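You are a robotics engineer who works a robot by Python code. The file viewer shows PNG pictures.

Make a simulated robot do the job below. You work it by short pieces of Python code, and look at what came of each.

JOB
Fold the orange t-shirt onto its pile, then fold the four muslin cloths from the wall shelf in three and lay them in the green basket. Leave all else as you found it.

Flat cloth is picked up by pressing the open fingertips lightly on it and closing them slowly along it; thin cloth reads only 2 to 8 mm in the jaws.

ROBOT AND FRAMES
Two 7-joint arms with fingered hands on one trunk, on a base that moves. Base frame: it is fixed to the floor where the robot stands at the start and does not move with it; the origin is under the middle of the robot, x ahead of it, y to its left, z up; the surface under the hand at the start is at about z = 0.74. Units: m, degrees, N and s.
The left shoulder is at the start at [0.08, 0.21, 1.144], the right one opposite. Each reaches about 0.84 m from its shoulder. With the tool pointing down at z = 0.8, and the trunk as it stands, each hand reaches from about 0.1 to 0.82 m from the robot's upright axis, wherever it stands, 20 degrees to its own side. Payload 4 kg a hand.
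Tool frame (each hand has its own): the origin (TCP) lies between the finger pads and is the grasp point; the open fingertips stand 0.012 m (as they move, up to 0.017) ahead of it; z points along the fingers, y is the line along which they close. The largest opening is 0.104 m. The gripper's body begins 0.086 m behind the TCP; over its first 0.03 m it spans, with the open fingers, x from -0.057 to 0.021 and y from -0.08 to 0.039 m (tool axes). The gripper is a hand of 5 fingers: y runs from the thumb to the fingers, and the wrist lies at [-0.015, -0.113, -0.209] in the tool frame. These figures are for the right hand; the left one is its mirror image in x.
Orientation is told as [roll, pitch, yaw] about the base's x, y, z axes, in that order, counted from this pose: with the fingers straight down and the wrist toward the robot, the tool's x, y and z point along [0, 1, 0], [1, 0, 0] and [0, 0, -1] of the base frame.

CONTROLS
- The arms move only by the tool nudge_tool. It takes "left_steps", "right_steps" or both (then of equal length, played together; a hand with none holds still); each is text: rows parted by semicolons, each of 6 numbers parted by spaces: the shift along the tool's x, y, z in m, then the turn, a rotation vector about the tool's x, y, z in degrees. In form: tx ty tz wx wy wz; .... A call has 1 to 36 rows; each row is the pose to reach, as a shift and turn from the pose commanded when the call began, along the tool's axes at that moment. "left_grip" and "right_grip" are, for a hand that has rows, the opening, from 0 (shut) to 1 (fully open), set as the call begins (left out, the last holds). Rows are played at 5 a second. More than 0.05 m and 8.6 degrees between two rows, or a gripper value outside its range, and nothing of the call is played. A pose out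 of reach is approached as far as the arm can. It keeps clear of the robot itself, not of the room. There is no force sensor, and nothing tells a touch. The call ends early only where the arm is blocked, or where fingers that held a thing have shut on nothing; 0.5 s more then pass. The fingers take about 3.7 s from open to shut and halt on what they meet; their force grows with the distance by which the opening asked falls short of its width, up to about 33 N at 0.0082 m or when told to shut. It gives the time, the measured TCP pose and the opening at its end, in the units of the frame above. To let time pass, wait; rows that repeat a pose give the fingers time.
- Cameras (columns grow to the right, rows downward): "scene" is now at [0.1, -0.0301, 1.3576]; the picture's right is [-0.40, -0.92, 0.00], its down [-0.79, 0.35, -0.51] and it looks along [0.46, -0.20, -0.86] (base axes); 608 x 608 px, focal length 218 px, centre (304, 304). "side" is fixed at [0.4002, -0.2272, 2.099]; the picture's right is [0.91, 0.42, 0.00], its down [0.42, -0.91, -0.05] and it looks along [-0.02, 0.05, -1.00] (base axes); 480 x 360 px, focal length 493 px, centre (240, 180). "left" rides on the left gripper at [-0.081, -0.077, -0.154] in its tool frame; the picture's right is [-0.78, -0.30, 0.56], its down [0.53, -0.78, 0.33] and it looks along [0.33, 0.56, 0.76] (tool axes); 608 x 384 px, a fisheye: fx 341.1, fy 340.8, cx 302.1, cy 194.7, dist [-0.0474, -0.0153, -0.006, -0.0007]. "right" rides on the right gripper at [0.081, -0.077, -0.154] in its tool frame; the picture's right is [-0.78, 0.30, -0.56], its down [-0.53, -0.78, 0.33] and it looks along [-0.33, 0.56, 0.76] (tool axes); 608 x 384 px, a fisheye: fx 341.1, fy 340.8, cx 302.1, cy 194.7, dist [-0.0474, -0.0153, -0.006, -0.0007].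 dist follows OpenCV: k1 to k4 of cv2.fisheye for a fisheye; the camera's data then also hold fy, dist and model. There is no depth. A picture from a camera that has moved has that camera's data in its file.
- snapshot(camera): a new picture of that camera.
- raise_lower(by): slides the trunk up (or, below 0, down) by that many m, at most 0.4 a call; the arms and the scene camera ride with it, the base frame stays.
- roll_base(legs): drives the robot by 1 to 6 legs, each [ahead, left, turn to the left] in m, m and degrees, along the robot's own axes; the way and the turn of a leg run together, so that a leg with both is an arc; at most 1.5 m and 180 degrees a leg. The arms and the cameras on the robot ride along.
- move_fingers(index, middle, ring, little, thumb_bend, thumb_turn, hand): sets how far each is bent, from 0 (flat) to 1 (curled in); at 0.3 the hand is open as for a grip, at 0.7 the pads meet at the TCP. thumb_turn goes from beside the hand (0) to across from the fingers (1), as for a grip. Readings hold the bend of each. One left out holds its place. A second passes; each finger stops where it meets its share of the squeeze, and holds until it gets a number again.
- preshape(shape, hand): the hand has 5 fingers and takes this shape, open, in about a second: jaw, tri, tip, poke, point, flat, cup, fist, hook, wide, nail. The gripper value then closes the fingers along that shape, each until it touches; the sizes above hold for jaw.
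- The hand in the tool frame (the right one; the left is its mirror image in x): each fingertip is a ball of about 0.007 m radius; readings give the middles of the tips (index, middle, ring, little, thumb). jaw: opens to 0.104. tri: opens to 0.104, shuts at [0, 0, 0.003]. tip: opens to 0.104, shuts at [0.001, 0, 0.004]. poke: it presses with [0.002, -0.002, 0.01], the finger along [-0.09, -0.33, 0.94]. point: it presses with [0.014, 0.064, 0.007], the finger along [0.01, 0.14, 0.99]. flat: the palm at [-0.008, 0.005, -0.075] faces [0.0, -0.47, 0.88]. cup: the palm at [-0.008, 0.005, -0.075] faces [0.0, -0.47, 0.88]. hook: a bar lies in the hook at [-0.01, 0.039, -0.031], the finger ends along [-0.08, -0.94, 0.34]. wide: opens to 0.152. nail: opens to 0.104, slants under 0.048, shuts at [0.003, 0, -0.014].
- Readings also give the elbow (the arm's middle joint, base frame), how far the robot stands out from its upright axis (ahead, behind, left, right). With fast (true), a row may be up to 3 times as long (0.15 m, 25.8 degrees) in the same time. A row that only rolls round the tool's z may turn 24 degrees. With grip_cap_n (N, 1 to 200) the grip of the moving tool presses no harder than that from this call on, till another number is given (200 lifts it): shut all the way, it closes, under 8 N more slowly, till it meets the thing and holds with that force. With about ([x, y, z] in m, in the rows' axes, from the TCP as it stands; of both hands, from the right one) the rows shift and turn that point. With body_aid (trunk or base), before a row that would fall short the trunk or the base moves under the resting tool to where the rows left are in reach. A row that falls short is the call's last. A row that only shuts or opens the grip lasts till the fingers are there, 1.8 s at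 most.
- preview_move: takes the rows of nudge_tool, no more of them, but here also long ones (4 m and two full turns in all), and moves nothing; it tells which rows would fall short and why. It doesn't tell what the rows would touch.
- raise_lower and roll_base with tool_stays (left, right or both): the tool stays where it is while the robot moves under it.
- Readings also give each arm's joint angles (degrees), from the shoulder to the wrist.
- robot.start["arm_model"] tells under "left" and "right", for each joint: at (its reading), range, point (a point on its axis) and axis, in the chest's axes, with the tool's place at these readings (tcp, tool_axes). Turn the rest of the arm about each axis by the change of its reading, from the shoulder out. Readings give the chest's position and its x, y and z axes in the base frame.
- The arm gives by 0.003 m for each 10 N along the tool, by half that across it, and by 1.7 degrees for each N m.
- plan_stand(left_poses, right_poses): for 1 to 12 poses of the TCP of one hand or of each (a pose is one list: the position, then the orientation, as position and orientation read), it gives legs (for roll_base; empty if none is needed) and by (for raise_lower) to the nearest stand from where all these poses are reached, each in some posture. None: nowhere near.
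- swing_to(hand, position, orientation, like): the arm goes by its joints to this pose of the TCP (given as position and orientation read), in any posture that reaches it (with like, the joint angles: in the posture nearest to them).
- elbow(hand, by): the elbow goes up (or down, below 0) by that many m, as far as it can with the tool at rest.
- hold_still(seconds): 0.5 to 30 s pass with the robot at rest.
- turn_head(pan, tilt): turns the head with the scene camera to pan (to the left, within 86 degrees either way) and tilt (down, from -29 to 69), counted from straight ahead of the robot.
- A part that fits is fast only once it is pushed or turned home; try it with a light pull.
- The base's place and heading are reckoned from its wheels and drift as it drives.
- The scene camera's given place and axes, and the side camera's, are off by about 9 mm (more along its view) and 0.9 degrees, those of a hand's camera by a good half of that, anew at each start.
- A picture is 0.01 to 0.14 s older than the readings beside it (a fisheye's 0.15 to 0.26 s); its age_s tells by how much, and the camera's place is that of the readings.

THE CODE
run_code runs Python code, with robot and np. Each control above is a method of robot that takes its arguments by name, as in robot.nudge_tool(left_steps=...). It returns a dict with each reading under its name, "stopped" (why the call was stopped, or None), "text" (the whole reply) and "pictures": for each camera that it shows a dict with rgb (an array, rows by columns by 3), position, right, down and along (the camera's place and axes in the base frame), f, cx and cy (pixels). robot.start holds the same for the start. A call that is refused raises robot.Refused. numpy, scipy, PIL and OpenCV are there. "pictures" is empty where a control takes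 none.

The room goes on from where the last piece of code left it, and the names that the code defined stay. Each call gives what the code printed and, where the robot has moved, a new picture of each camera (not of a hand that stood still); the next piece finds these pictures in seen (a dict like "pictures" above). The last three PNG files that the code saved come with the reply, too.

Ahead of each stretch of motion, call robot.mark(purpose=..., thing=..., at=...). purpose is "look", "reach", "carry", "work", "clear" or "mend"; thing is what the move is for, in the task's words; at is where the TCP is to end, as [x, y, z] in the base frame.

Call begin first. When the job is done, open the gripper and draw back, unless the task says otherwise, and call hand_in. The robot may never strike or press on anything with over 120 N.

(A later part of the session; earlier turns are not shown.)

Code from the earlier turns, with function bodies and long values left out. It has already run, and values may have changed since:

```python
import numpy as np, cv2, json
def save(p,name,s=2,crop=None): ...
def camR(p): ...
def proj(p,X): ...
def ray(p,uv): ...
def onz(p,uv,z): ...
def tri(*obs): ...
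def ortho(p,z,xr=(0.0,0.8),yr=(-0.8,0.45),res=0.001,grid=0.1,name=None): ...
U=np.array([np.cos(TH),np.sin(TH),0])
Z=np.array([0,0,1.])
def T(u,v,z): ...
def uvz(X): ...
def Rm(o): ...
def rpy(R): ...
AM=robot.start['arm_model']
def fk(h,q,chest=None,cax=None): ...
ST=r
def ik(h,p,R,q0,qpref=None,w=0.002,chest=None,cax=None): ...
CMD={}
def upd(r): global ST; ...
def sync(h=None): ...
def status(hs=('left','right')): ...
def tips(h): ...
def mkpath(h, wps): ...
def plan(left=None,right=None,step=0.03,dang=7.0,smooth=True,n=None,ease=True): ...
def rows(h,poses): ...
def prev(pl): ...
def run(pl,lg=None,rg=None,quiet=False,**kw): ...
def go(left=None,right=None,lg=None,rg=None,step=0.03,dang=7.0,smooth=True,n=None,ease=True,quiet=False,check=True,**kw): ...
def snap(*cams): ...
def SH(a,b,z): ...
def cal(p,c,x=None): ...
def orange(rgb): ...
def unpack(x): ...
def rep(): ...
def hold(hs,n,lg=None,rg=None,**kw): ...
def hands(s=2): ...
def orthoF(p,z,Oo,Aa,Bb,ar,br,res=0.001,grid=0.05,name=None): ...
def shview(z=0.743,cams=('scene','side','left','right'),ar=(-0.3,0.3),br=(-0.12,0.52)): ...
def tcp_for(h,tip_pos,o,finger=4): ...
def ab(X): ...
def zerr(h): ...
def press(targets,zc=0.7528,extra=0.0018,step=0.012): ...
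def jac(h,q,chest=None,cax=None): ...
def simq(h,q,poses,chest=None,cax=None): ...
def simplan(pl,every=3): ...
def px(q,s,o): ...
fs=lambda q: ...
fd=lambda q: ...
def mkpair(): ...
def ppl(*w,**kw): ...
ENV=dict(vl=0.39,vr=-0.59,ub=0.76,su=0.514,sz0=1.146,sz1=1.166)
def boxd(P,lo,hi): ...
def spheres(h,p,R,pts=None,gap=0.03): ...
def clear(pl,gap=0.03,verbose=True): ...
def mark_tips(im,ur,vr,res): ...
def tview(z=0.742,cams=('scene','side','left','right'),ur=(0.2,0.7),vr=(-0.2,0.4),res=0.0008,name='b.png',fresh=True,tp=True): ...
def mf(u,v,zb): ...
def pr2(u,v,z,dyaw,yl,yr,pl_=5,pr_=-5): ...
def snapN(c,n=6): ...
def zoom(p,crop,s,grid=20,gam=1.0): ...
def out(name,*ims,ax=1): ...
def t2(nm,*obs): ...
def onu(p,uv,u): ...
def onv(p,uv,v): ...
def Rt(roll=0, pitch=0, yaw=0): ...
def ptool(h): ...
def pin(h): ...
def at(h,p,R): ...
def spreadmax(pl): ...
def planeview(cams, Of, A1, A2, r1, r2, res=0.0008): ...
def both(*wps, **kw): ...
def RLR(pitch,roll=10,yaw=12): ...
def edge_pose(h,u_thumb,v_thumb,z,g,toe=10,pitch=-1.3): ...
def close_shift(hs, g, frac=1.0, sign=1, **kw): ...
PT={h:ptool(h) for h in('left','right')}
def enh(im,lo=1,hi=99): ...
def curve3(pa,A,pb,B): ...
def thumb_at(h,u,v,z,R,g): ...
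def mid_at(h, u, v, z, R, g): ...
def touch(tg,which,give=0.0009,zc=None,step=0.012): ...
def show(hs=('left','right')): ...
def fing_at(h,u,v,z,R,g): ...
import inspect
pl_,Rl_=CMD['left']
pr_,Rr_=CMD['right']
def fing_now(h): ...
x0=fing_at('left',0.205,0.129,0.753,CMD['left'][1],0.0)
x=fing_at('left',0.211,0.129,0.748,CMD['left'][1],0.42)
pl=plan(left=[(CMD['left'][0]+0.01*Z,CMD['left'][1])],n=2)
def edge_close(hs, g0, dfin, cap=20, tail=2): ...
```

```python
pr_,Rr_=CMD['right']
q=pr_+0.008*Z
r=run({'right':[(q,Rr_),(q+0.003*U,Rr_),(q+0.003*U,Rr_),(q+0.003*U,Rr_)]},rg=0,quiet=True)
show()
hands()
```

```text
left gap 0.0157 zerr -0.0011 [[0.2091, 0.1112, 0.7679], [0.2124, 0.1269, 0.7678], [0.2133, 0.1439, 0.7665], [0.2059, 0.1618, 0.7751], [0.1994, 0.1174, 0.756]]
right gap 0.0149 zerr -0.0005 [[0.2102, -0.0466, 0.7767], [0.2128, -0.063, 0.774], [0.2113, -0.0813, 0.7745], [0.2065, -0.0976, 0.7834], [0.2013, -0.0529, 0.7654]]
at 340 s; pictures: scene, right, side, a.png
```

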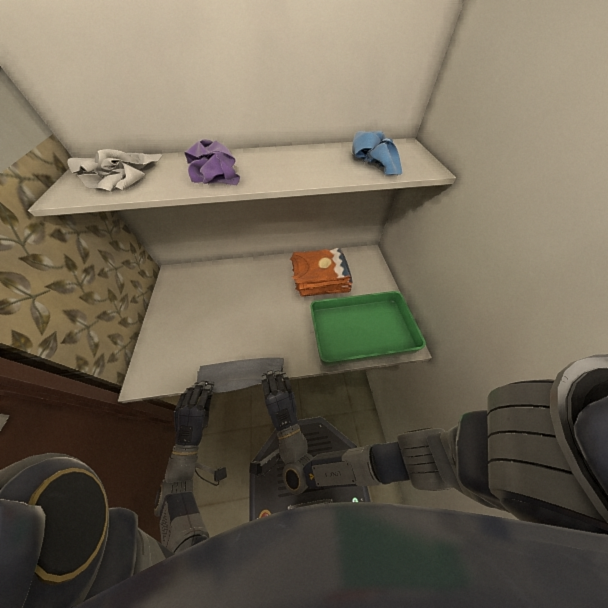

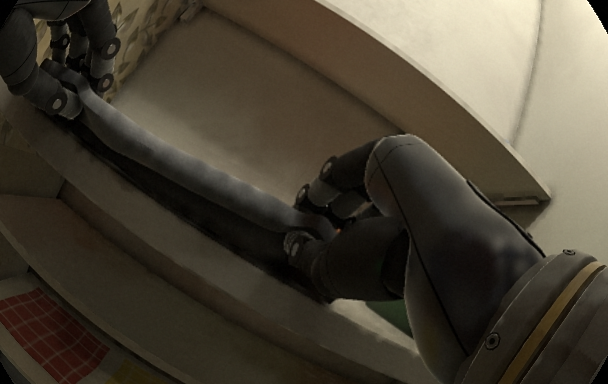

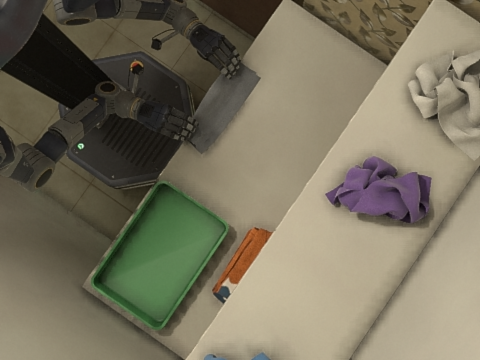

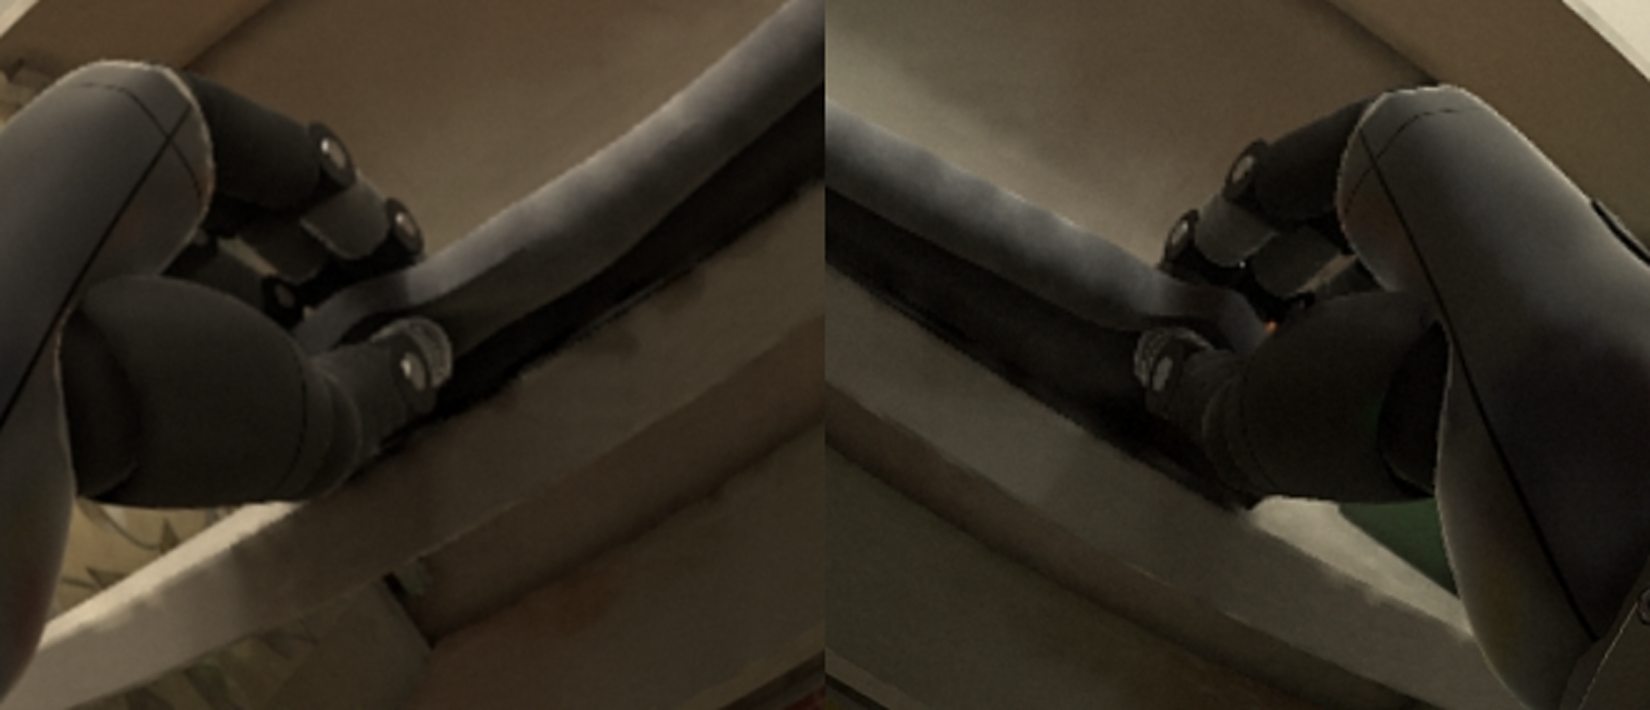

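```python
for h in ('left','right'):
    t=np.array(tips(h)); pp=(t[4]+(t[0]+t[1])/2)/2
    p,R=CMD[h]; PT[h]=R.T@(pp-p); print(h,PT[h],uvz(pin(h)))
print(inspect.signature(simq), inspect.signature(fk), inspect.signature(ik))
vL,vR=uvz(pin('left'))[1],uvz(pin('right'))[1]
dv=-0.394-(vL+vR)/2
RL1,RR1=Rt(0,-45,-12),Rt(0,-45,12)
RL2,RR2=Rt(0,-24,-16),Rt(0,-24,4)
pl=plan(left=[at('left',T(0.23,vL,0.82),Rt(0,-56,-12)),at('left',T(0.27,vL-0.02,0.915),RL1),at('left',T(0.33,vL+dv*0.6,0.925),Rt(0,-32,-15)),at('left',T(0.38,vL+dv,0.90),RL2),at('left',T(0.378,vL+dv,0.835),RL2),at('left',T(0.315,vL+dv,0.765),RL2)],
        right=[at('right',T(0.23,vR,0.82),Rt(0,-56,12)),at('right',T(0.27,vR-0.02,0.915),RR1),at('right',T(0.33,vR+dv*0.6,0.925),Rt(0,-32,7)),at('right',T(0.38,vR+dv,0.90),RR2),at('right',T(0.378,vR+dv,0.835),RR2),at('right',T(0.315,vR+dv,0.765),RR2)])
print(len(pl['left'])); prev(pl); print(clear(pl))
try:
    print(simq('right',pl['right']))
except Exception as e: print(e)
```

```text
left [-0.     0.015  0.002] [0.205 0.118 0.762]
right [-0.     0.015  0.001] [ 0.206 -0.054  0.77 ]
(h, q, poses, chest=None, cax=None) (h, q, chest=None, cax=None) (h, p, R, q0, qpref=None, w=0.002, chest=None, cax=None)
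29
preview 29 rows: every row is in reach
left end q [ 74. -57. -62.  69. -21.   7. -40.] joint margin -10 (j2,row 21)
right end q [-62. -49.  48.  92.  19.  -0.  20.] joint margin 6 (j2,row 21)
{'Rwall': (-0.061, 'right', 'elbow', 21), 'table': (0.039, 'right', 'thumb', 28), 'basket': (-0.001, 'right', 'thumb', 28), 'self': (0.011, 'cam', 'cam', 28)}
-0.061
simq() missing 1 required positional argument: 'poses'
at 340 s; pictures: scene, side
```

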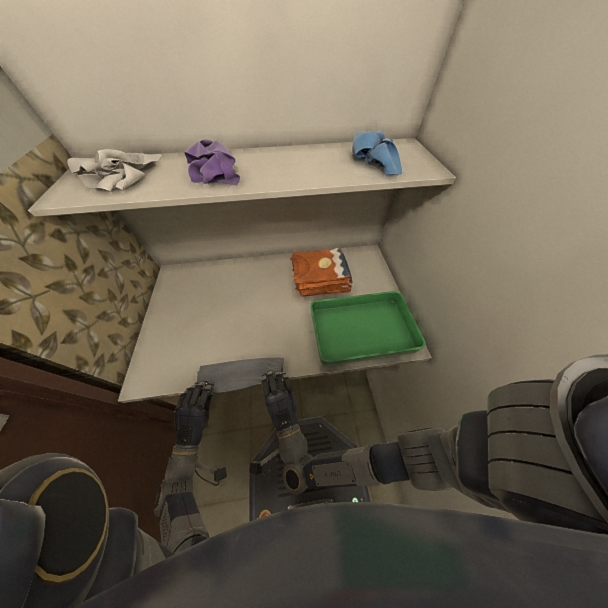

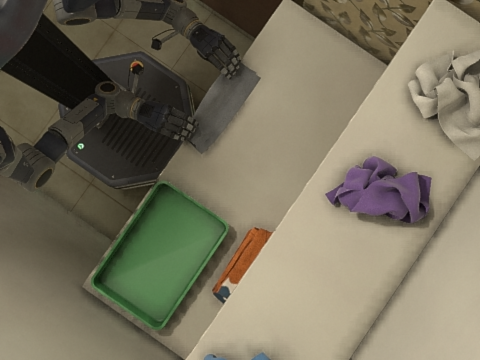

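```python
print(ST.keys())
am=robot.start['arm_model']
for h in ('left','right'):
    js=am[h]['joints'] if 'joints' in am[h] else am[h]
    print(h,[ (j['range']) for j in js] if isinstance(js,list) else js.keys())
print({k:v for k,v in ST.items() if k not in ('pictures','text')})
q0=ST['right_joints'] if 'right_joints' in ST else None
import dis
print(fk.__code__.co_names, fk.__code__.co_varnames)
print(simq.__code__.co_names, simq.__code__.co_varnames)
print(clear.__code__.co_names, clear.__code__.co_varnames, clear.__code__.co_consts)
```

```text
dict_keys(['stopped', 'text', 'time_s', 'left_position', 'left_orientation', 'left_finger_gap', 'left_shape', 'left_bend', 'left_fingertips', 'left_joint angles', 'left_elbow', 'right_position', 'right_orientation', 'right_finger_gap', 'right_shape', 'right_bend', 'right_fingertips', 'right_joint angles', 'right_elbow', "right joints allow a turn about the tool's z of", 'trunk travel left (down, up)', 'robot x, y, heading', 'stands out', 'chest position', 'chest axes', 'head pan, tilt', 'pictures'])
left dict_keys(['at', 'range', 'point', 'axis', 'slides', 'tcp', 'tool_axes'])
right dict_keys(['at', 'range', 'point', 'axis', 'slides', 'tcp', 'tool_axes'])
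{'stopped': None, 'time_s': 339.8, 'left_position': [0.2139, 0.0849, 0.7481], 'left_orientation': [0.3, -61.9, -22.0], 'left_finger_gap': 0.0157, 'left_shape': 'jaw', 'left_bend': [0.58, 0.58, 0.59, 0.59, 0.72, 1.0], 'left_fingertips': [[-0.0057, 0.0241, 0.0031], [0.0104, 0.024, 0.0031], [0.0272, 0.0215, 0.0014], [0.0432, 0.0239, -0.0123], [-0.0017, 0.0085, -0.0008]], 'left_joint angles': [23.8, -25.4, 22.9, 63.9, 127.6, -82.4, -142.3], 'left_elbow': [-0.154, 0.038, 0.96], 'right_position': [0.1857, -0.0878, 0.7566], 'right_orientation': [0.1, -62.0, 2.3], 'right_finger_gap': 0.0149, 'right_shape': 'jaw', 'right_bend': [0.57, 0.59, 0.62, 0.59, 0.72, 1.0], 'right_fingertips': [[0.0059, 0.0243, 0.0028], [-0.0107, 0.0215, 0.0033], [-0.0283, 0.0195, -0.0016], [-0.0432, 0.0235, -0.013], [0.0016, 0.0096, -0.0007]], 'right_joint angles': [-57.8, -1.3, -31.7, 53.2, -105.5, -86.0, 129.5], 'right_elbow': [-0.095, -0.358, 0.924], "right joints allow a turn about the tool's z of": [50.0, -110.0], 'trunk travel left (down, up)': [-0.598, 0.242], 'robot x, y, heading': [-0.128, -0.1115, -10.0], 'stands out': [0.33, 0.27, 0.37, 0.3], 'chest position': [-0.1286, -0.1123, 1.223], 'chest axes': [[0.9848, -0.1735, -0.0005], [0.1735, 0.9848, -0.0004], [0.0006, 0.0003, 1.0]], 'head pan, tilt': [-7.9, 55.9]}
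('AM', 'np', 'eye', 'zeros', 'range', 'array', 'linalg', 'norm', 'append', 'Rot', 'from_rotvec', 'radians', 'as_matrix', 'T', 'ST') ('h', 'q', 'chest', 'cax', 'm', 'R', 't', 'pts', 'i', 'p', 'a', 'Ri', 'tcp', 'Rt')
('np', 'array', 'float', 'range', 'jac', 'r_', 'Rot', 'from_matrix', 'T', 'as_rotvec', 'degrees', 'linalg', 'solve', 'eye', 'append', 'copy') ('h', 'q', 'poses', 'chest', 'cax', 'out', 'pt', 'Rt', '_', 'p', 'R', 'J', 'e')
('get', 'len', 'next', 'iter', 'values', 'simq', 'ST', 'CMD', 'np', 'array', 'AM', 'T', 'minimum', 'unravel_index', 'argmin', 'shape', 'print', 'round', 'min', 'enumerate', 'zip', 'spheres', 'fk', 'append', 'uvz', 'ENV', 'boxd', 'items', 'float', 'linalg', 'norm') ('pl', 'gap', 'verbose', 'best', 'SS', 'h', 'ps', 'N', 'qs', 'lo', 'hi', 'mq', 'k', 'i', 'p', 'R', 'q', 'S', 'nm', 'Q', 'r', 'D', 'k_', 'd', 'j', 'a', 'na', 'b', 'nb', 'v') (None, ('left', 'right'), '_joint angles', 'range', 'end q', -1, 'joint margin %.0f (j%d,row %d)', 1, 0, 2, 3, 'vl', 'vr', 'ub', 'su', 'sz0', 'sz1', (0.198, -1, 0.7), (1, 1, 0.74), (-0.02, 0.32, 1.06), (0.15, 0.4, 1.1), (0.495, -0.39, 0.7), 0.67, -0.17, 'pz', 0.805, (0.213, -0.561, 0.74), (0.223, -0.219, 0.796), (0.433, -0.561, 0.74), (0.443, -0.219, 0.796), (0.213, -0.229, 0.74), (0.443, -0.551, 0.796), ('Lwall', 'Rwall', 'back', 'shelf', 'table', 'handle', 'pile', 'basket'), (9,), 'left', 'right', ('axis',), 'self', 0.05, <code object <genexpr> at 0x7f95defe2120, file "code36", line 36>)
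at 340 s; pictures: none, as the robot has not moved
```

```python
print(AM['right']['range'],AM['left']['range'])
o=fk('right',ST['right_joint angles']); print(len(o)); 
for x in o[2]: print(uvz(x[0]) if isinstance(x,(tuple,list)) else uvz(x))
print(uvz(ST['right_elbow']))
print(ENV)
qs=simq('right',ST['right_joint angles'],pl['right'])
for k in range(0,len(qs),3):
    o=fk('right',qs[k]); e=o[2][3]; e=e[0] if isinstance(e,(tuple,list)) else e
    print(k,np.round(qs[k]),uvz(e))
qs=simq('left',ST['left_joint angles'],pl['left'])
for k in range(0,len(qs),3):
    o=fk('left',qs[k]); e=o[2][3]; e=e[0] if isinstance(e,(tuple,list)) else e
    print(k,np.round(qs[k]),uvz(e))
print(robot.plan_stand(left_poses=[list(map(float,pl['left'][-1][0]))+[0,-24,-25.7]],right_poses=[list(map(float,pl['right'][-1][0]))+[0,-24,-5.7]]))
```

```text
[[-107.0, 107.0], [-66.0, 124.0], [-147.0, 147.0], [2.0, 147.0], [-164.0, 164.0], [-115.0, 115.0], [-172.0, 172.0]] [[-107.0, 107.0], [-66.0, 124.0], [-147.0, 147.0], [2.0, 147.0], [-164.0, 164.0], [-115.0, 115.0], [-172.0, 172.0]]
3
[-0.031 -0.342  1.293]
[-0.031 -0.342  1.223]
[-0.032 -0.344  1.133]
[-0.035 -0.368  0.924]
[-0.034 -0.28   0.881]
[-0.033 -0.119  0.755]
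[ 0.035 -0.105  0.766]
[-0.033 -0.369  0.924]
{'vl': 0.39, 'vr': -0.59, 'ub': 0.76, 'su': 0.514, 'sz0': 1.146, 'sz1': 1.163, 'pz': 0.83}
0 [ -56.   -4.  -29.   60. -107.  -81.  126.] [-0.044 -0.379  0.925]
3 [ -52.  -10.  -24.   81. -104.  -66.  110.] [-0.069 -0.404  0.931]
6 [-47. -13. -21. 104. -85. -56.  83.] [-0.084 -0.409  0.935]
9 [-43. -18. -15. 114. -73. -48.  71.] [-0.111 -0.423  0.945]
12 [-39. -28.   4. 124. -48. -35.  53.] [-0.155 -0.442  0.968]
15 [-52. -35.  36. 126. -10. -31.  32.] [-0.154 -0.481  0.987]
18 [-70. -51.  63. 116.  19. -26.  27.] [-0.13  -0.559  1.04 ]
21 [-78. -60.  67. 107.  30. -21.  28.] [-0.107 -0.595  1.079]
24 [-75. -51.  61.  96.  24. -12.  24.] [-0.109 -0.569  1.043]
27 [-66. -48.  51.  93.  20.  -3.  21.] [-0.142 -0.547  1.033]
0 [  24.  -28.   21.   71.  127.  -77. -138.] [-0.17   0.007  0.967]
3 [  23.  -35.   18.   94.  121.  -61. -125.] [-0.2   -0.001  0.988]
6 [ 14. -39.  17. 117. 104. -41. -99.] [-0.227  0.022  1.003]
9 [  8. -40.   8. 124.  80. -27. -79.] [-0.233  0.049  1.004]
12 [ 28. -38. -28. 125.  29. -25. -49.] [-0.209 -0.005  0.997]
15 [ 55. -48. -61. 116.  -2. -26. -43.] [-0.176 -0.1    1.03 ]
18 [ 73. -66. -72.  97. -22. -16. -46.] [-0.131 -0.18   1.107]
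21 [ 83. -76. -67.  83. -32.  -8. -48.] [-0.087 -0.21   1.157]
24 [ 83. -64. -68.  73. -26.  -2. -44.] [-0.082 -0.19   1.096]
27 [ 77. -58. -64.  69. -22.   4. -41.] [-0.107 -0.169  1.07 ]
{'stopped': None, 'text': 'legs: []\nby: 0.0', 'legs': [], 'by': 0.0, 'pictures': {}}
at 340 s; pictures: scene, side
```

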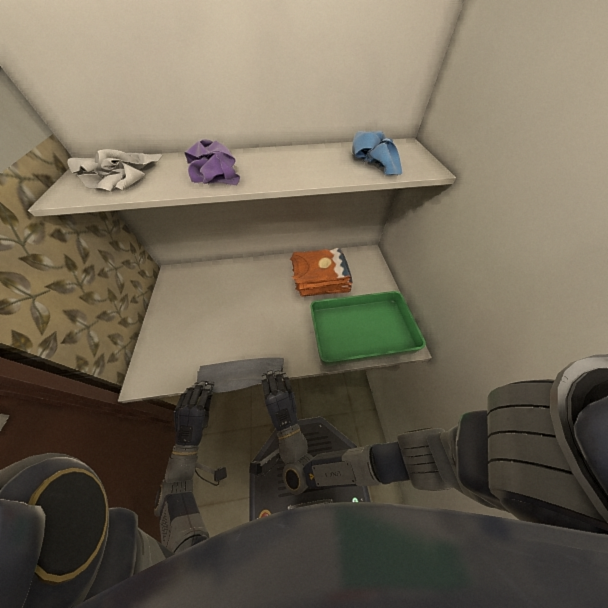

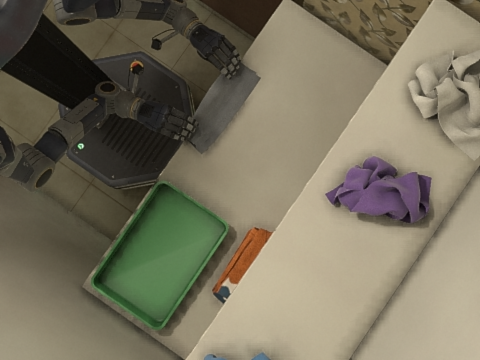

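```python
def elb(h,q,chest=None):
    e=fk(h,q,chest=chest)[2][3]; return uvz(e[0] if isinstance(e,(tuple,list)) else e)
for up in (0.08,0.11):
  ch=np.array(ST['chest position'])+up*Z
  for h in ('left','right'):
    qs=simq(h,ST[h+'_joint angles'],[(CMD[h][0]+up*Z,CMD[h][1])]*2+pl[h][5:],chest=ch)
    print(up,h)
    for k in list(range(0,len(qs),4))+[-1]: print('  ',k,np.round(qs[k]),elb(h,qs[k],ch))
```

```text
0.08 left
   0 [  21.  -22.   15.   64.  125.  -78. -142.] [-0.176  0.017  1.032]
   4 [  10.  -29.    6.  101.  102.  -38. -108.] [-0.22   0.03   1.051]
   8 [  6. -28. -15. 106.  65. -15. -75.] [-0.219  0.05   1.047]
   12 [ 53. -40. -62.  98.  15. -17. -54.] [-0.174 -0.08   1.078]
   16 [ 77. -60. -72.  71.  -5.  -4. -62.] [-0.1   -0.175  1.161]
   20 [ 86. -55. -74.  53.  -5.   5. -61.] [-0.063 -0.162  1.137]
   24 [ 83. -45. -80.  42.  -0.  15. -52.] [-0.075 -0.126  1.092]
   -1 [ 81. -43. -80.  41.   1.  18. -51.] [-0.085 -0.12   1.087]
0.08 right
   0 [ -56.   -4.  -30.   55. -103.  -92.  129.] [-0.002 -0.365  1.005]
   4 [-40. -19. -19.  95. -94. -56. 100.] [-0.066 -0.419  1.026]
   8 [-37. -33.  -3. 109. -85. -38.  94.] [-0.119 -0.458  1.063]
   12 [-43. -45.  26. 114. -55. -20.  81.] [-0.141 -0.5    1.105]
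   16 [-61. -59.  50. 102. -34.  -8.  85.] [-0.099 -0.569  1.16 ]
   20 [-61. -50.  53.  88. -38.  -1.  82.] [-0.09  -0.544  1.12 ]
   24 [-42. -36.  51.  76. -45.  15.  69.] [-0.123 -0.461  1.067]
   -1 [-35. -34.  49.  75. -46.  19.  65.] [-0.133 -0.444  1.063]
0.11 left
   0 [  21.  -22.   15.   64.  125.  -78. -142.] [-0.176  0.017  1.062]
   4 [  13.  -28.    5.   94.  106.  -41. -115.] [-0.21   0.026  1.076]
   8 [  5. -27. -14. 100.  86. -13. -96.] [-0.215  0.055  1.074]
   12 [ 52. -37. -61.  92.  28. -13. -66.] [-0.17  -0.072  1.101]
   16 [ 78. -56. -74.  66.  11.  -1. -74.] [-0.094 -0.162  1.168]
   20 [ 88. -49. -83.  45.  13.   9. -70.] [-0.054 -0.14   1.138]
   24 [ 90. -39. -97.  30.  15.  22. -55.] [-0.053 -0.099  1.098]
   -1 [ 88. -37. -97.  29.  15.  24. -53.] [-0.061 -0.093  1.093]
0.11 right
   0 [ -56.   -4.  -30.   55. -103.  -92.  129.] [-0.002 -0.365  1.035]
   4 [-43. -18. -17.  88. -96. -58. 106.] [-0.057 -0.416  1.053]
   8 [-40. -32.  -1. 103. -90. -40. 102.] [-0.108 -0.46   1.089]
   12 [-42. -43.  24. 108. -68. -18.  93.] [-0.139 -0.491  1.127]
   16 [-59. -54.  49.  97. -48.  -5.  94.] [-0.101 -0.552  1.166]
   20 [-57. -42.  55.  82. -54.   5.  90.] [-0.093 -0.512  1.118]
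   24 [-36. -27.  55.  69. -56.  23.  69.] [-0.109 -0.42   1.071]
   -1 [-30. -26.  53.  67. -55.  26.  65.] [-0.116 -0.407  1.07 ]
at 340 s; pictures: none, as the robot has not moved
```

```python
robot.mark(purpose='carry',thing='grey muslin cloth',at=list(map(float,T(0.315,-0.48,0.77))))
r=robot.raise_lower(by=0.11); upd(r); sync(); status(); show()
hands()
p=snap('scene')[0]
out('b.png',zoom(p,(150,280,330,440),5))
```

```text
t 341.7 stopped None chest z 1.3327
left pos [0.214 0.086 0.858] err mm [0. 0. 0.] rpy [0.4, -61.9, -22.0] gap 0.0157 elbow uvz [-0.158  0.012  1.07 ] q [23.5, -25.4, 23.1, 63.8, 127.7, -82.4, -142.4]
right pos [ 0.186 -0.088  0.865] err mm [0. 0. 0.] rpy [0.1, -62.0, 2.3] gap 0.0149 elbow uvz [-0.033 -0.368  1.033] q [-55.7, -1.2, -33.8, 52.9, -105.6, -86.0, 129.7]
left gap 0.0157 zerr 0.0000 [[0.2092, 0.1119, 0.8773], [0.2125, 0.1277, 0.8772], [0.2134, 0.1446, 0.8759], [0.2059, 0.1625, 0.8845], [0.1995, 0.1181, 0.8654]]
right gap 0.0149 zerr 0.0000 [[0.2107, -0.0463, 0.8855], [0.2134, -0.0627, 0.8828], [0.2119, -0.081, 0.8833], [0.207, -0.0973, 0.8922], [0.2019, -0.0526, 0.8742]]
at 342 s; pictures: scene, right, left, side, a.png, b.png
```

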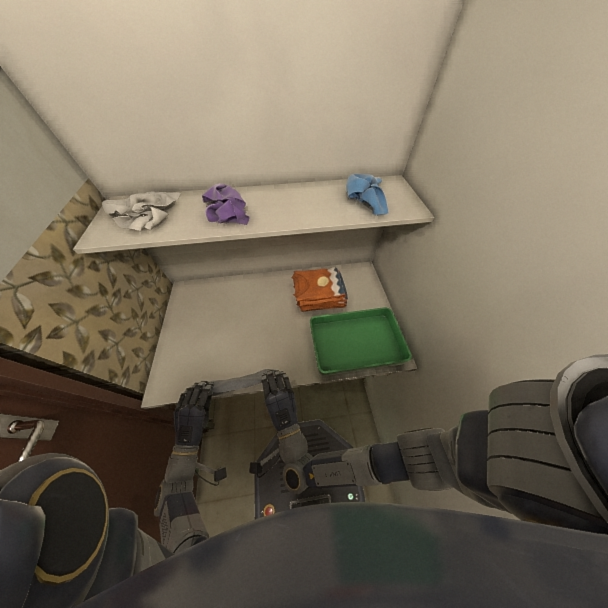

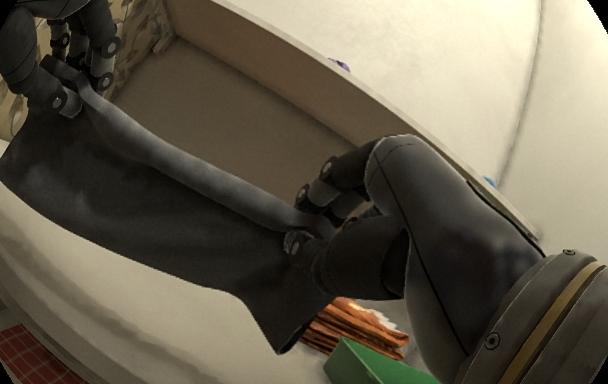

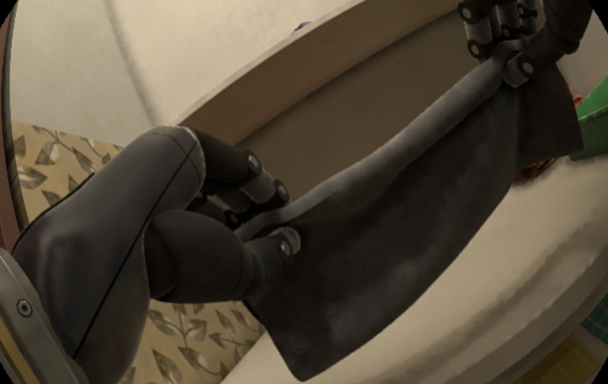

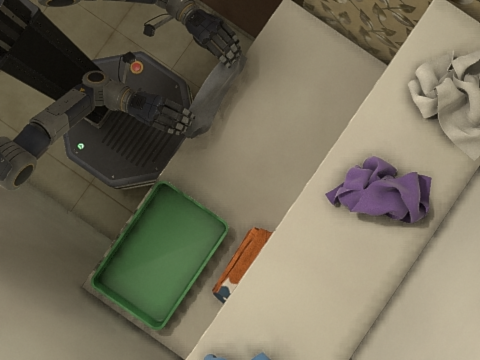

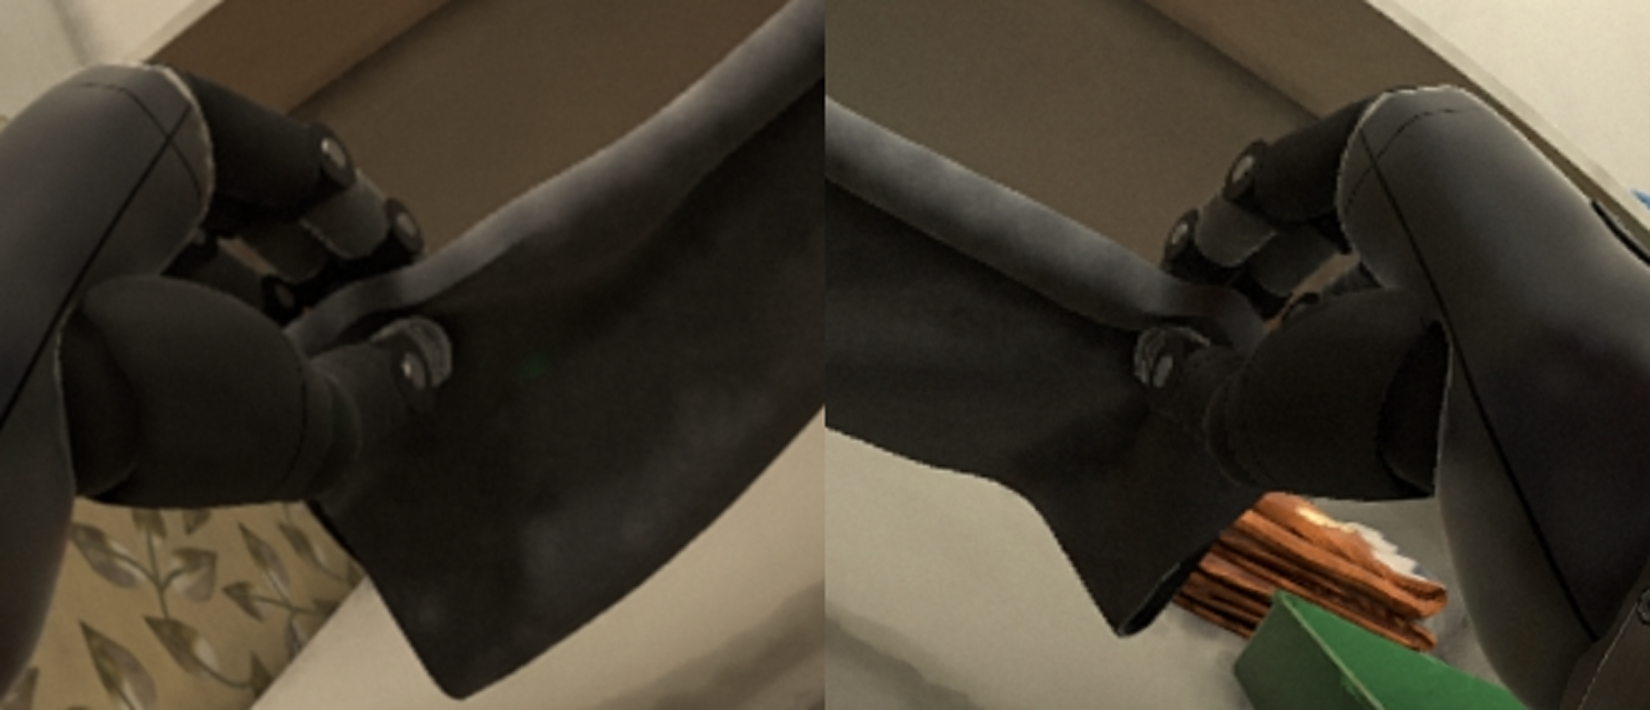

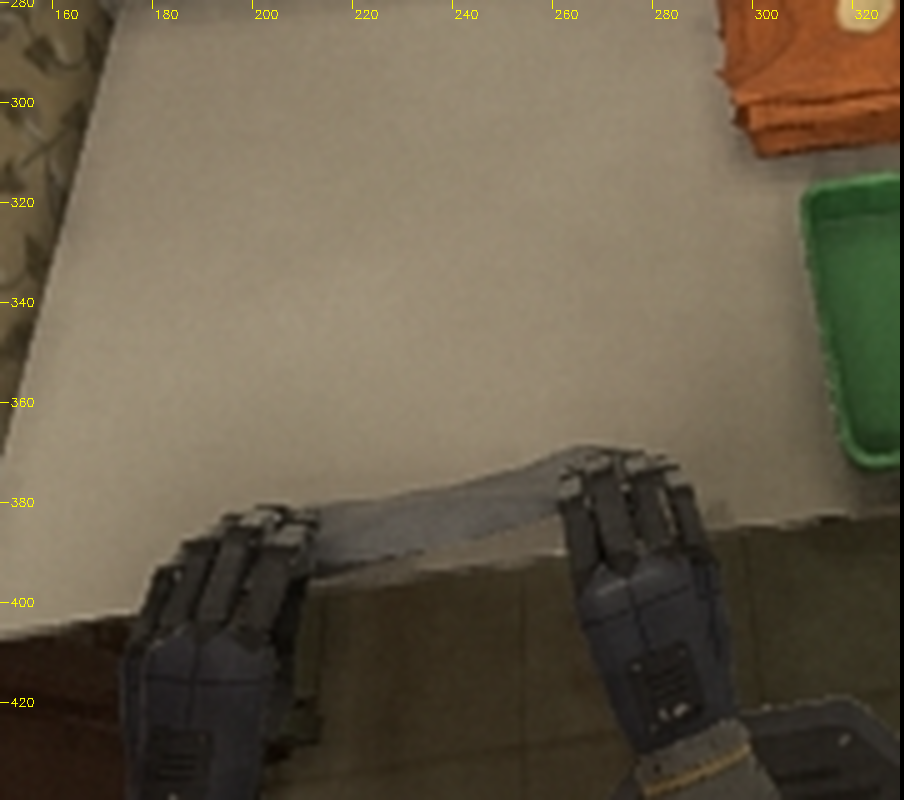

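```python
vL,vR=uvz(pin('left'))[1],uvz(pin('right'))[1]
dv=-0.394-(vL+vR)/2
RL2,RR2=Rt(0,-24,-21),Rt(0,-24,4)
pl=plan(left=[at('left',T(0.26,vL-0.06,0.895),Rt(0,-52,-14)),at('left',T(0.32,vL+dv*0.45,0.905),Rt(0,-38,-17)),at('left',T(0.36,vL+dv*0.75,0.905),Rt(0,-30,-19))],
        right=[at('right',T(0.26,vR-0.06,0.897),Rt(0,-52,11)),at('right',T(0.32,vR+dv*0.45,0.905),Rt(0,-38,8)),at('right',T(0.36,vR+dv*0.75,0.905),Rt(0,-30,6))],step=0.028)
prev(pl); clear(pl); print(spreadmax(pl))
r=run(pl)
hands()
```

```text
preview 15 rows: every row is in reach
left end q [ -16.   -2.  -28.   86.  126.   30. -121.] joint margin 31 (j7,row 0)
right end q [-64. -37.  43.  98. -40. -12.  70.] joint margin 29 (j2,row 14)
{'Rwall': (0.027, 'right', 'elbow', 14), 'self': (0.029, 'cam', 'cam', 14)}
[0.173 0.172 0.172 0.172 0.172 0.172 0.172 0.172 0.172 0.172 0.172 0.172 0.172 0.172 0.172]
t 346.2 stopped None chest z 1.333
left pos [ 0.309 -0.254  0.899] err mm [ 0.6 -1.5  0.4] rpy [0.1, -30.2, -28.8] gap 0.0157 elbow uvz [-0.055  0.094  1.034] q [-14.3, -2.6, -30.0, 86.4, 125.6, 30.0, -120.4]
right pos [ 0.278 -0.427  0.899] err mm [0.1 0.  1.1] rpy [-0.3, -30.0, -3.6] gap 0.0148 elbow uvz [-0.125 -0.513  1.105] q [-65.0, -37.7, 42.8, 98.6, -44.3, -13.3, 74.9]
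at 346 s; pictures: scene, right, left, side, a.png
```

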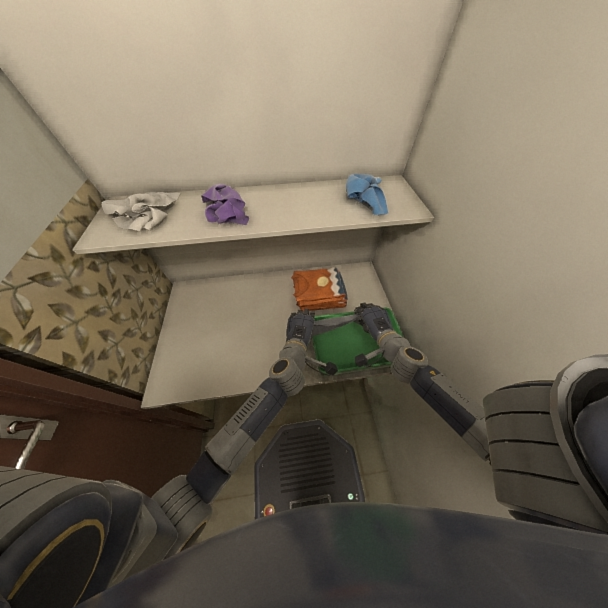

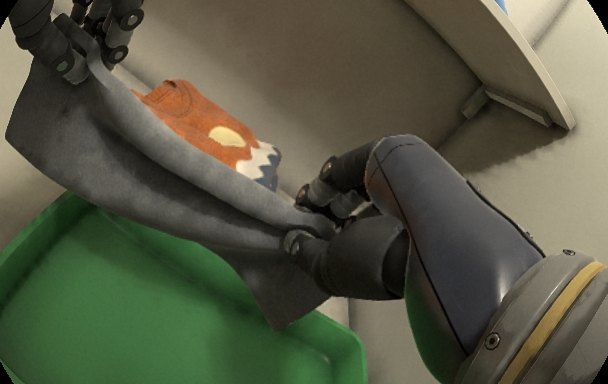

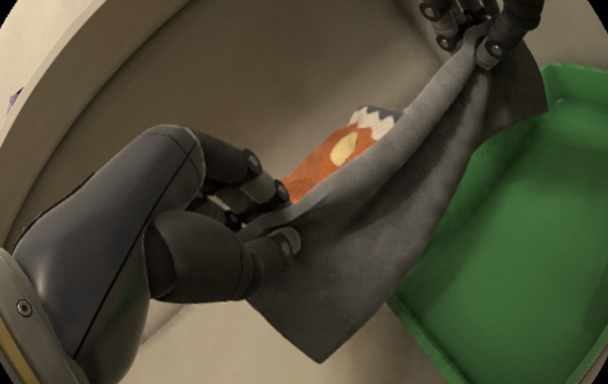

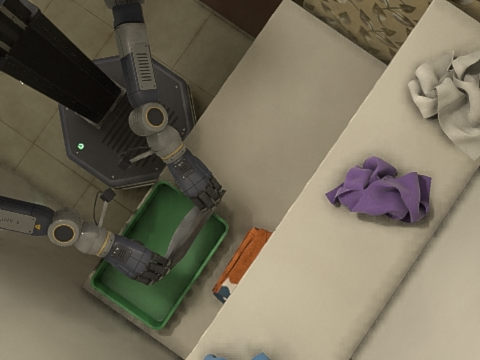

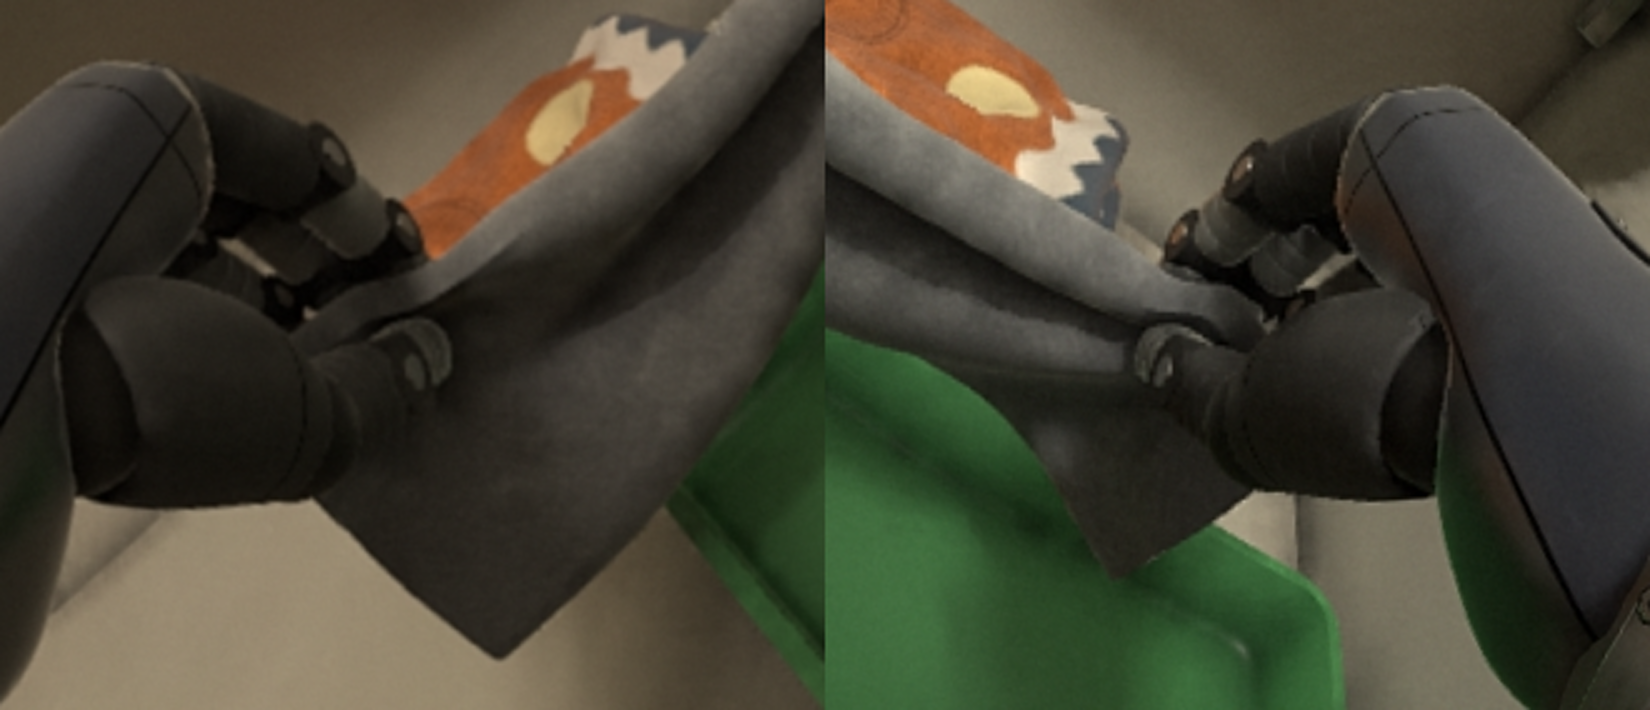

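```python
r=robot.elbow(hand='right',by=-0.04); upd(r); status(('right',))
dv=-0.394-(uvz(pin('left'))[1]+uvz(pin('right'))[1])/2
vL,vR=uvz(pin('left'))[1]+dv,uvz(pin('right'))[1]+dv
print(vL,vR)
pl=plan(left=[at('left',T(0.376,vL+0.01,0.90),RL2),at('left',T(0.378,vL,0.84),RL2)],
        right=[at('right',T(0.376,vR+0.01,0.90),RR2),at('right',T(0.378,vR,0.84),RR2)],step=0.022)
prev(pl); clear(pl)
pl2=plan(left=[at('left',T(0.376,vL+0.01,0.90),RL2),at('left',T(0.378,vL,0.84),RL2),at('left',T(0.315,vL,0.765),RL2)],
        right=[at('right',T(0.376,vR+0.01,0.90),RR2),at('right',T(0.378,vR,0.84),RR2),at('right',T(0.315,vR,0.765),RR2)],step=0.022)
prev(pl2); clear(pl2)
```

```text
t 348.3 stopped None chest z 1.333
right pos [ 0.278 -0.427  0.899] err mm [0.1 0.3 1.3] rpy [-0.2, -30.0, -3.7] gap 0.0148 elbow uvz [-0.151 -0.426  1.071] q [-39.0, -26.2, 35.8, 98.7, 33.0, -10.8, -18.9]
-0.3078144609847233 -0.4801855390152767
preview 9 rows: every row is in reach
left end q [-30.  21. -38.  56. 129.  39. -99.] joint margin 26 (j5,row 5)
right end q [-78. -42.  58.  78.  61.   1. -21.] joint margin 24 (j2,row 8)
{'Rwall': (-0.008, 'right', 'elbow', 8), 'self': (0.026, 'cam', 'cam', 8)}
preview 14 rows: every row is in reach
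left end q [-39.  20. -41.  43. 115.  43. -74.] joint margin 26 (j5,row 5)
right end q [-81. -45.  40.  66.  61.  23. -11.] joint margin 21 (j2,row 12)
{'Rwall': (-0.027, 'right', 'elbow', 11), 'table': (0.039, 'right', 'thumb', 13), 'basket': (-0.001, 'right', 'thumb', 13), 'self': (0.026, 'cam', 'cam', 13)}
at 348 s; pictures: scene, side
```

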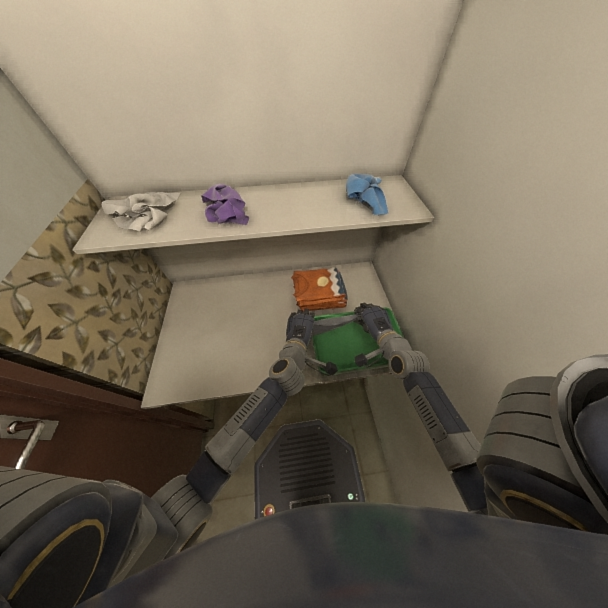

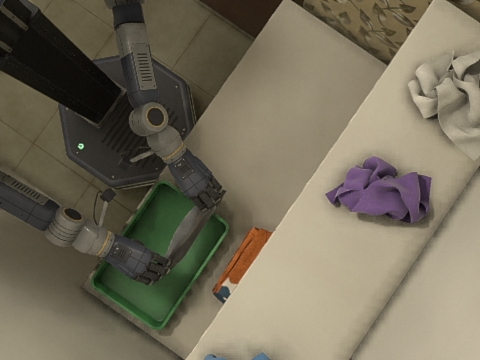

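```python
res=[]
for roll in (-8,-4,0,4,8):
  for pit in (-32,-26,-20,-14):
    for yaw in (-4,0,4,8,12):
        R_=Rt(roll,pit,yaw)
        p2=plan(right=[at('right',T(0.376,vR+0.01,0.90),R_),at('right',T(0.378,vR,0.84),R_),at('right',T(0.32,vR,0.765),R_)],step=0.022)
        qs=simq('right',ST['right_joint angles'],p2['right'])
        ev=min(elb('right',q)[1] for q in qs)
        wv=min(uvz(fk('right',q)[2][5][0] if isinstance(fk('right',q)[2][5],(tuple,list)) else fk('right',q)[2][5])[1] for q in qs)
        res.append((round(ev,3),round(wv,3),roll,pit,yaw,np.round(qs[-1])))
res.sort(key=lambda x:-x[0])
for x in res[:40]: print(x)
```

```text
(np.float64(-0.421), np.float64(-0.454), -8, -14, -4, array([-33., -18.,  43.,  76.,  21., -13., -19.]))
(np.float64(-0.423), np.float64(-0.453), -8, -20, -4, array([-36., -20.,  41.,  73.,  29.,  -1., -22.]))
(np.float64(-0.425), np.float64(-0.469), -4, -14, -4, array([-42., -20.,  49.,  76.,  36., -13., -27.]))
(np.float64(-0.426), np.float64(-0.452), -8, -26, -4, array([-42., -23.,  41.,  69.,  32.,  11., -20.]))
(np.float64(-0.426), np.float64(-0.467), -8, -14, 0, array([-43., -21.,  49.,  76.,  33., -12., -28.]))
(np.float64(-0.431), np.float64(-0.451), -8, -32, -4, array([-47., -24.,  41.,  64.,  32.,  22., -16.]))
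(np.float64(-0.431), np.float64(-0.484), 0, -14, -4, array([-50., -23.,  54.,  74.,  51., -13., -35.]))
(np.float64(-0.436), np.float64(-0.481), -4, -14, 0, array([-51., -24.,  54.,  75.,  47., -12., -34.]))
(np.float64(-0.439), np.float64(-0.468), -4, -20, -4, array([-49., -25.,  47.,  73.,  44.,   0., -27.]))
(np.float64(-0.44), np.float64(-0.467), -8, -20, 0, array([-49., -25.,  47.,  73.,  41.,   1., -27.]))
(np.float64(-0.443), np.float64(-0.479), -8, -14, 4, array([-53., -25.,  53.,  75.,  44., -10., -34.]))
(np.float64(-0.457), np.float64(-0.498), 4, -14, -4, array([-57., -27.,  57.,  73.,  68., -12., -43.]))
(np.float64(-0.46), np.float64(-0.467), -8, -26, 0, array([-55., -28.,  44.,  68.,  41.,  14., -21.]))
(np.float64(-0.461), np.float64(-0.467), -4, -26, -4, array([-55., -28.,  45.,  68.,  43.,  13., -19.]))
(np.float64(-0.466), np.float64(-0.496), 0, -14, 0, array([-60., -28.,  56.,  73.,  63., -11., -40.]))
(np.float64(-0.466), np.float64(-0.513), 8, -14, -4, array([-60., -28.,  60.,  71.,  85., -15., -56.]))
(np.float64(-0.467), np.float64(-0.467), -8, -32, 0, array([-58., -28.,  43.,  63.,  38.,  25., -15.]))
(np.float64(-0.467), np.float64(-0.466), -4, -32, -4, array([-58., -28.,  43.,  63.,  40.,  25., -13.]))
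(np.float64(-0.474), np.float64(-0.494), -4, -14, 4, array([-61., -30.,  55.,  74.,  58.,  -9., -38.]))
(np.float64(-0.48), np.float64(-0.48), -8, -20, 4, array([-61., -31.,  49.,  71.,  48.,   4., -28.]))
(np.float64(-0.481), np.float64(-0.491), -8, -14, 8, array([-63., -31.,  54.,  74.,  54.,  -7., -37.]))
(np.float64(-0.482), np.float64(-0.481), -4, -20, 0, array([-61., -31.,  49.,  71.,  53.,   4., -27.]))
(np.float64(-0.484), np.float64(-0.511), 4, -14, 0, array([-64., -31.,  58.,  71.,  84., -12., -54.]))
(np.float64(-0.485), np.float64(-0.483), 0, -20, -4, array([-62., -32.,  49.,  71.,  58.,   4., -27.]))
(np.float64(-0.491), np.float64(-0.525), 8, -14, 0, array([-62., -28.,  63.,  69.,  91., -20., -65.]))
(np.float64(-0.496), np.float64(-0.481), -8, -26, 4, array([-64., -33.,  45.,  67.,  46.,  17., -19.]))
(np.float64(-0.497), np.float64(-0.482), -8, -32, 4, array([-66., -32.,  43.,  61.,  42.,  28., -13.]))
(np.float64(-0.497), np.float64(-0.481), -4, -32, 0, array([-66., -33.,  43.,  62.,  44.,  28., -11.]))
(np.float64(-0.497), np.float64(-0.481), -4, -26, 0, array([-65., -33.,  45.,  67.,  48.,  17., -17.]))
(np.float64(-0.497), np.float64(-0.481), 0, -32, -4, array([-67., -33.,  43.,  62.,  45.,  28.,  -8.]))
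(np.float64(-0.499), np.float64(-0.482), 0, -26, -4, array([-66., -34.,  45.,  67.,  51.,  17., -15.]))
(np.float64(-0.501), np.float64(-0.523), 4, -14, 4, array([-65., -31.,  62.,  70.,  92., -17., -66.]))
(np.float64(-0.51), np.float64(-0.508), 0, -14, 4, array([-70., -36.,  55.,  72.,  83.,  -6., -51.]))
(np.float64(-0.516), np.float64(-0.52), 0, -14, 8, array([-68., -33.,  59.,  70.,  94., -14., -69.]))
(np.float64(-0.52), np.float64(-0.494), -8, -20, 8, array([-71., -37.,  47.,  70.,  55.,   9., -26.]))
(np.float64(-0.524), np.float64(-0.495), -4, -20, 4, array([-71., -38.,  47.,  70.,  60.,   9., -25.]))
(np.float64(-0.525), np.float64(-0.506), -4, -14, 8, array([-73., -38.,  53.,  72.,  74.,  -3., -43.]))
(np.float64(-0.525), np.float64(-0.495), 4, -32, -4, array([-74., -37.,  42.,  60.,  50.,  32.,  -3.]))
(np.float64(-0.526), np.float64(-0.498), -8, -32, 8, array([-74., -36.,  42.,  60.,  45.,  31., -10.]))
(np.float64(-0.526), np.float64(-0.497), -4, -32, 4, array([-74., -37.,  42.,  60.,  47.,  31.,  -8.]))
at 348 s; pictures: none, as the robot has not moved
```

```python
RLb,RRb=Rt(-6,-19,-20),Rt(-4,-19,0)
def bpath(pts):
    return plan(left=[at('left',T(u,vL+d,z),RLb) for u,d,z in pts],right=[at('right',T(u,vR+d,z),RRb) for u,d,z in pts],step=0.022)
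pl2=bpath([(0.378,0.008,0.90),(0.382,0,0.84),(0.32,0,0.765)]); prev(pl2); clear(pl2)
pl=bpath([(0.378,0.008,0.90),(0.382,0,0.842)])
r=run(pl)
hands()
tview(0.76,cams=('scene','side'),ur=(0.15,0.5),vr=(-0.62,-0.15))
```

```text
preview 14 rows: every row is in reach
left end q [-35.  18. -37.  47. 122.  34. -82.] joint margin 12 (j5,row 5)
right end q [-60. -30.  50.  72.  53.   1. -29.] joint margin 36 (j2,row 13)
{'table': (0.045, 'right', 'thumb', 13), 'basket': (0.009, 'right', 'thumb', 13), 'self': (0.018, 'cam', 'cam', 13)}
t 351.5 stopped None chest z 1.3328
left pos [ 0.312 -0.36   0.84 ] err mm [0.4 0.2 0.9] rpy [-6.1, -18.9, -29.6] gap 0.0157 elbow uvz [0.059 0.046 1.047] q [-26.9, 20.8, -34.8, 59.5, 143.2, 35.5, -111.2]
right pos [ 0.281 -0.535  0.839] err mm [-0.4 -0.2  0.9] rpy [-3.9, -18.9, -9.7] gap 0.0148 elbow uvz [-0.098 -0.405  1.047] q [-54.1, -16.1, 66.7, 83.7, 39.4, -23.9, -33.4]
at 352 s; pictures: scene, right, left, side, a.png, b.png
```

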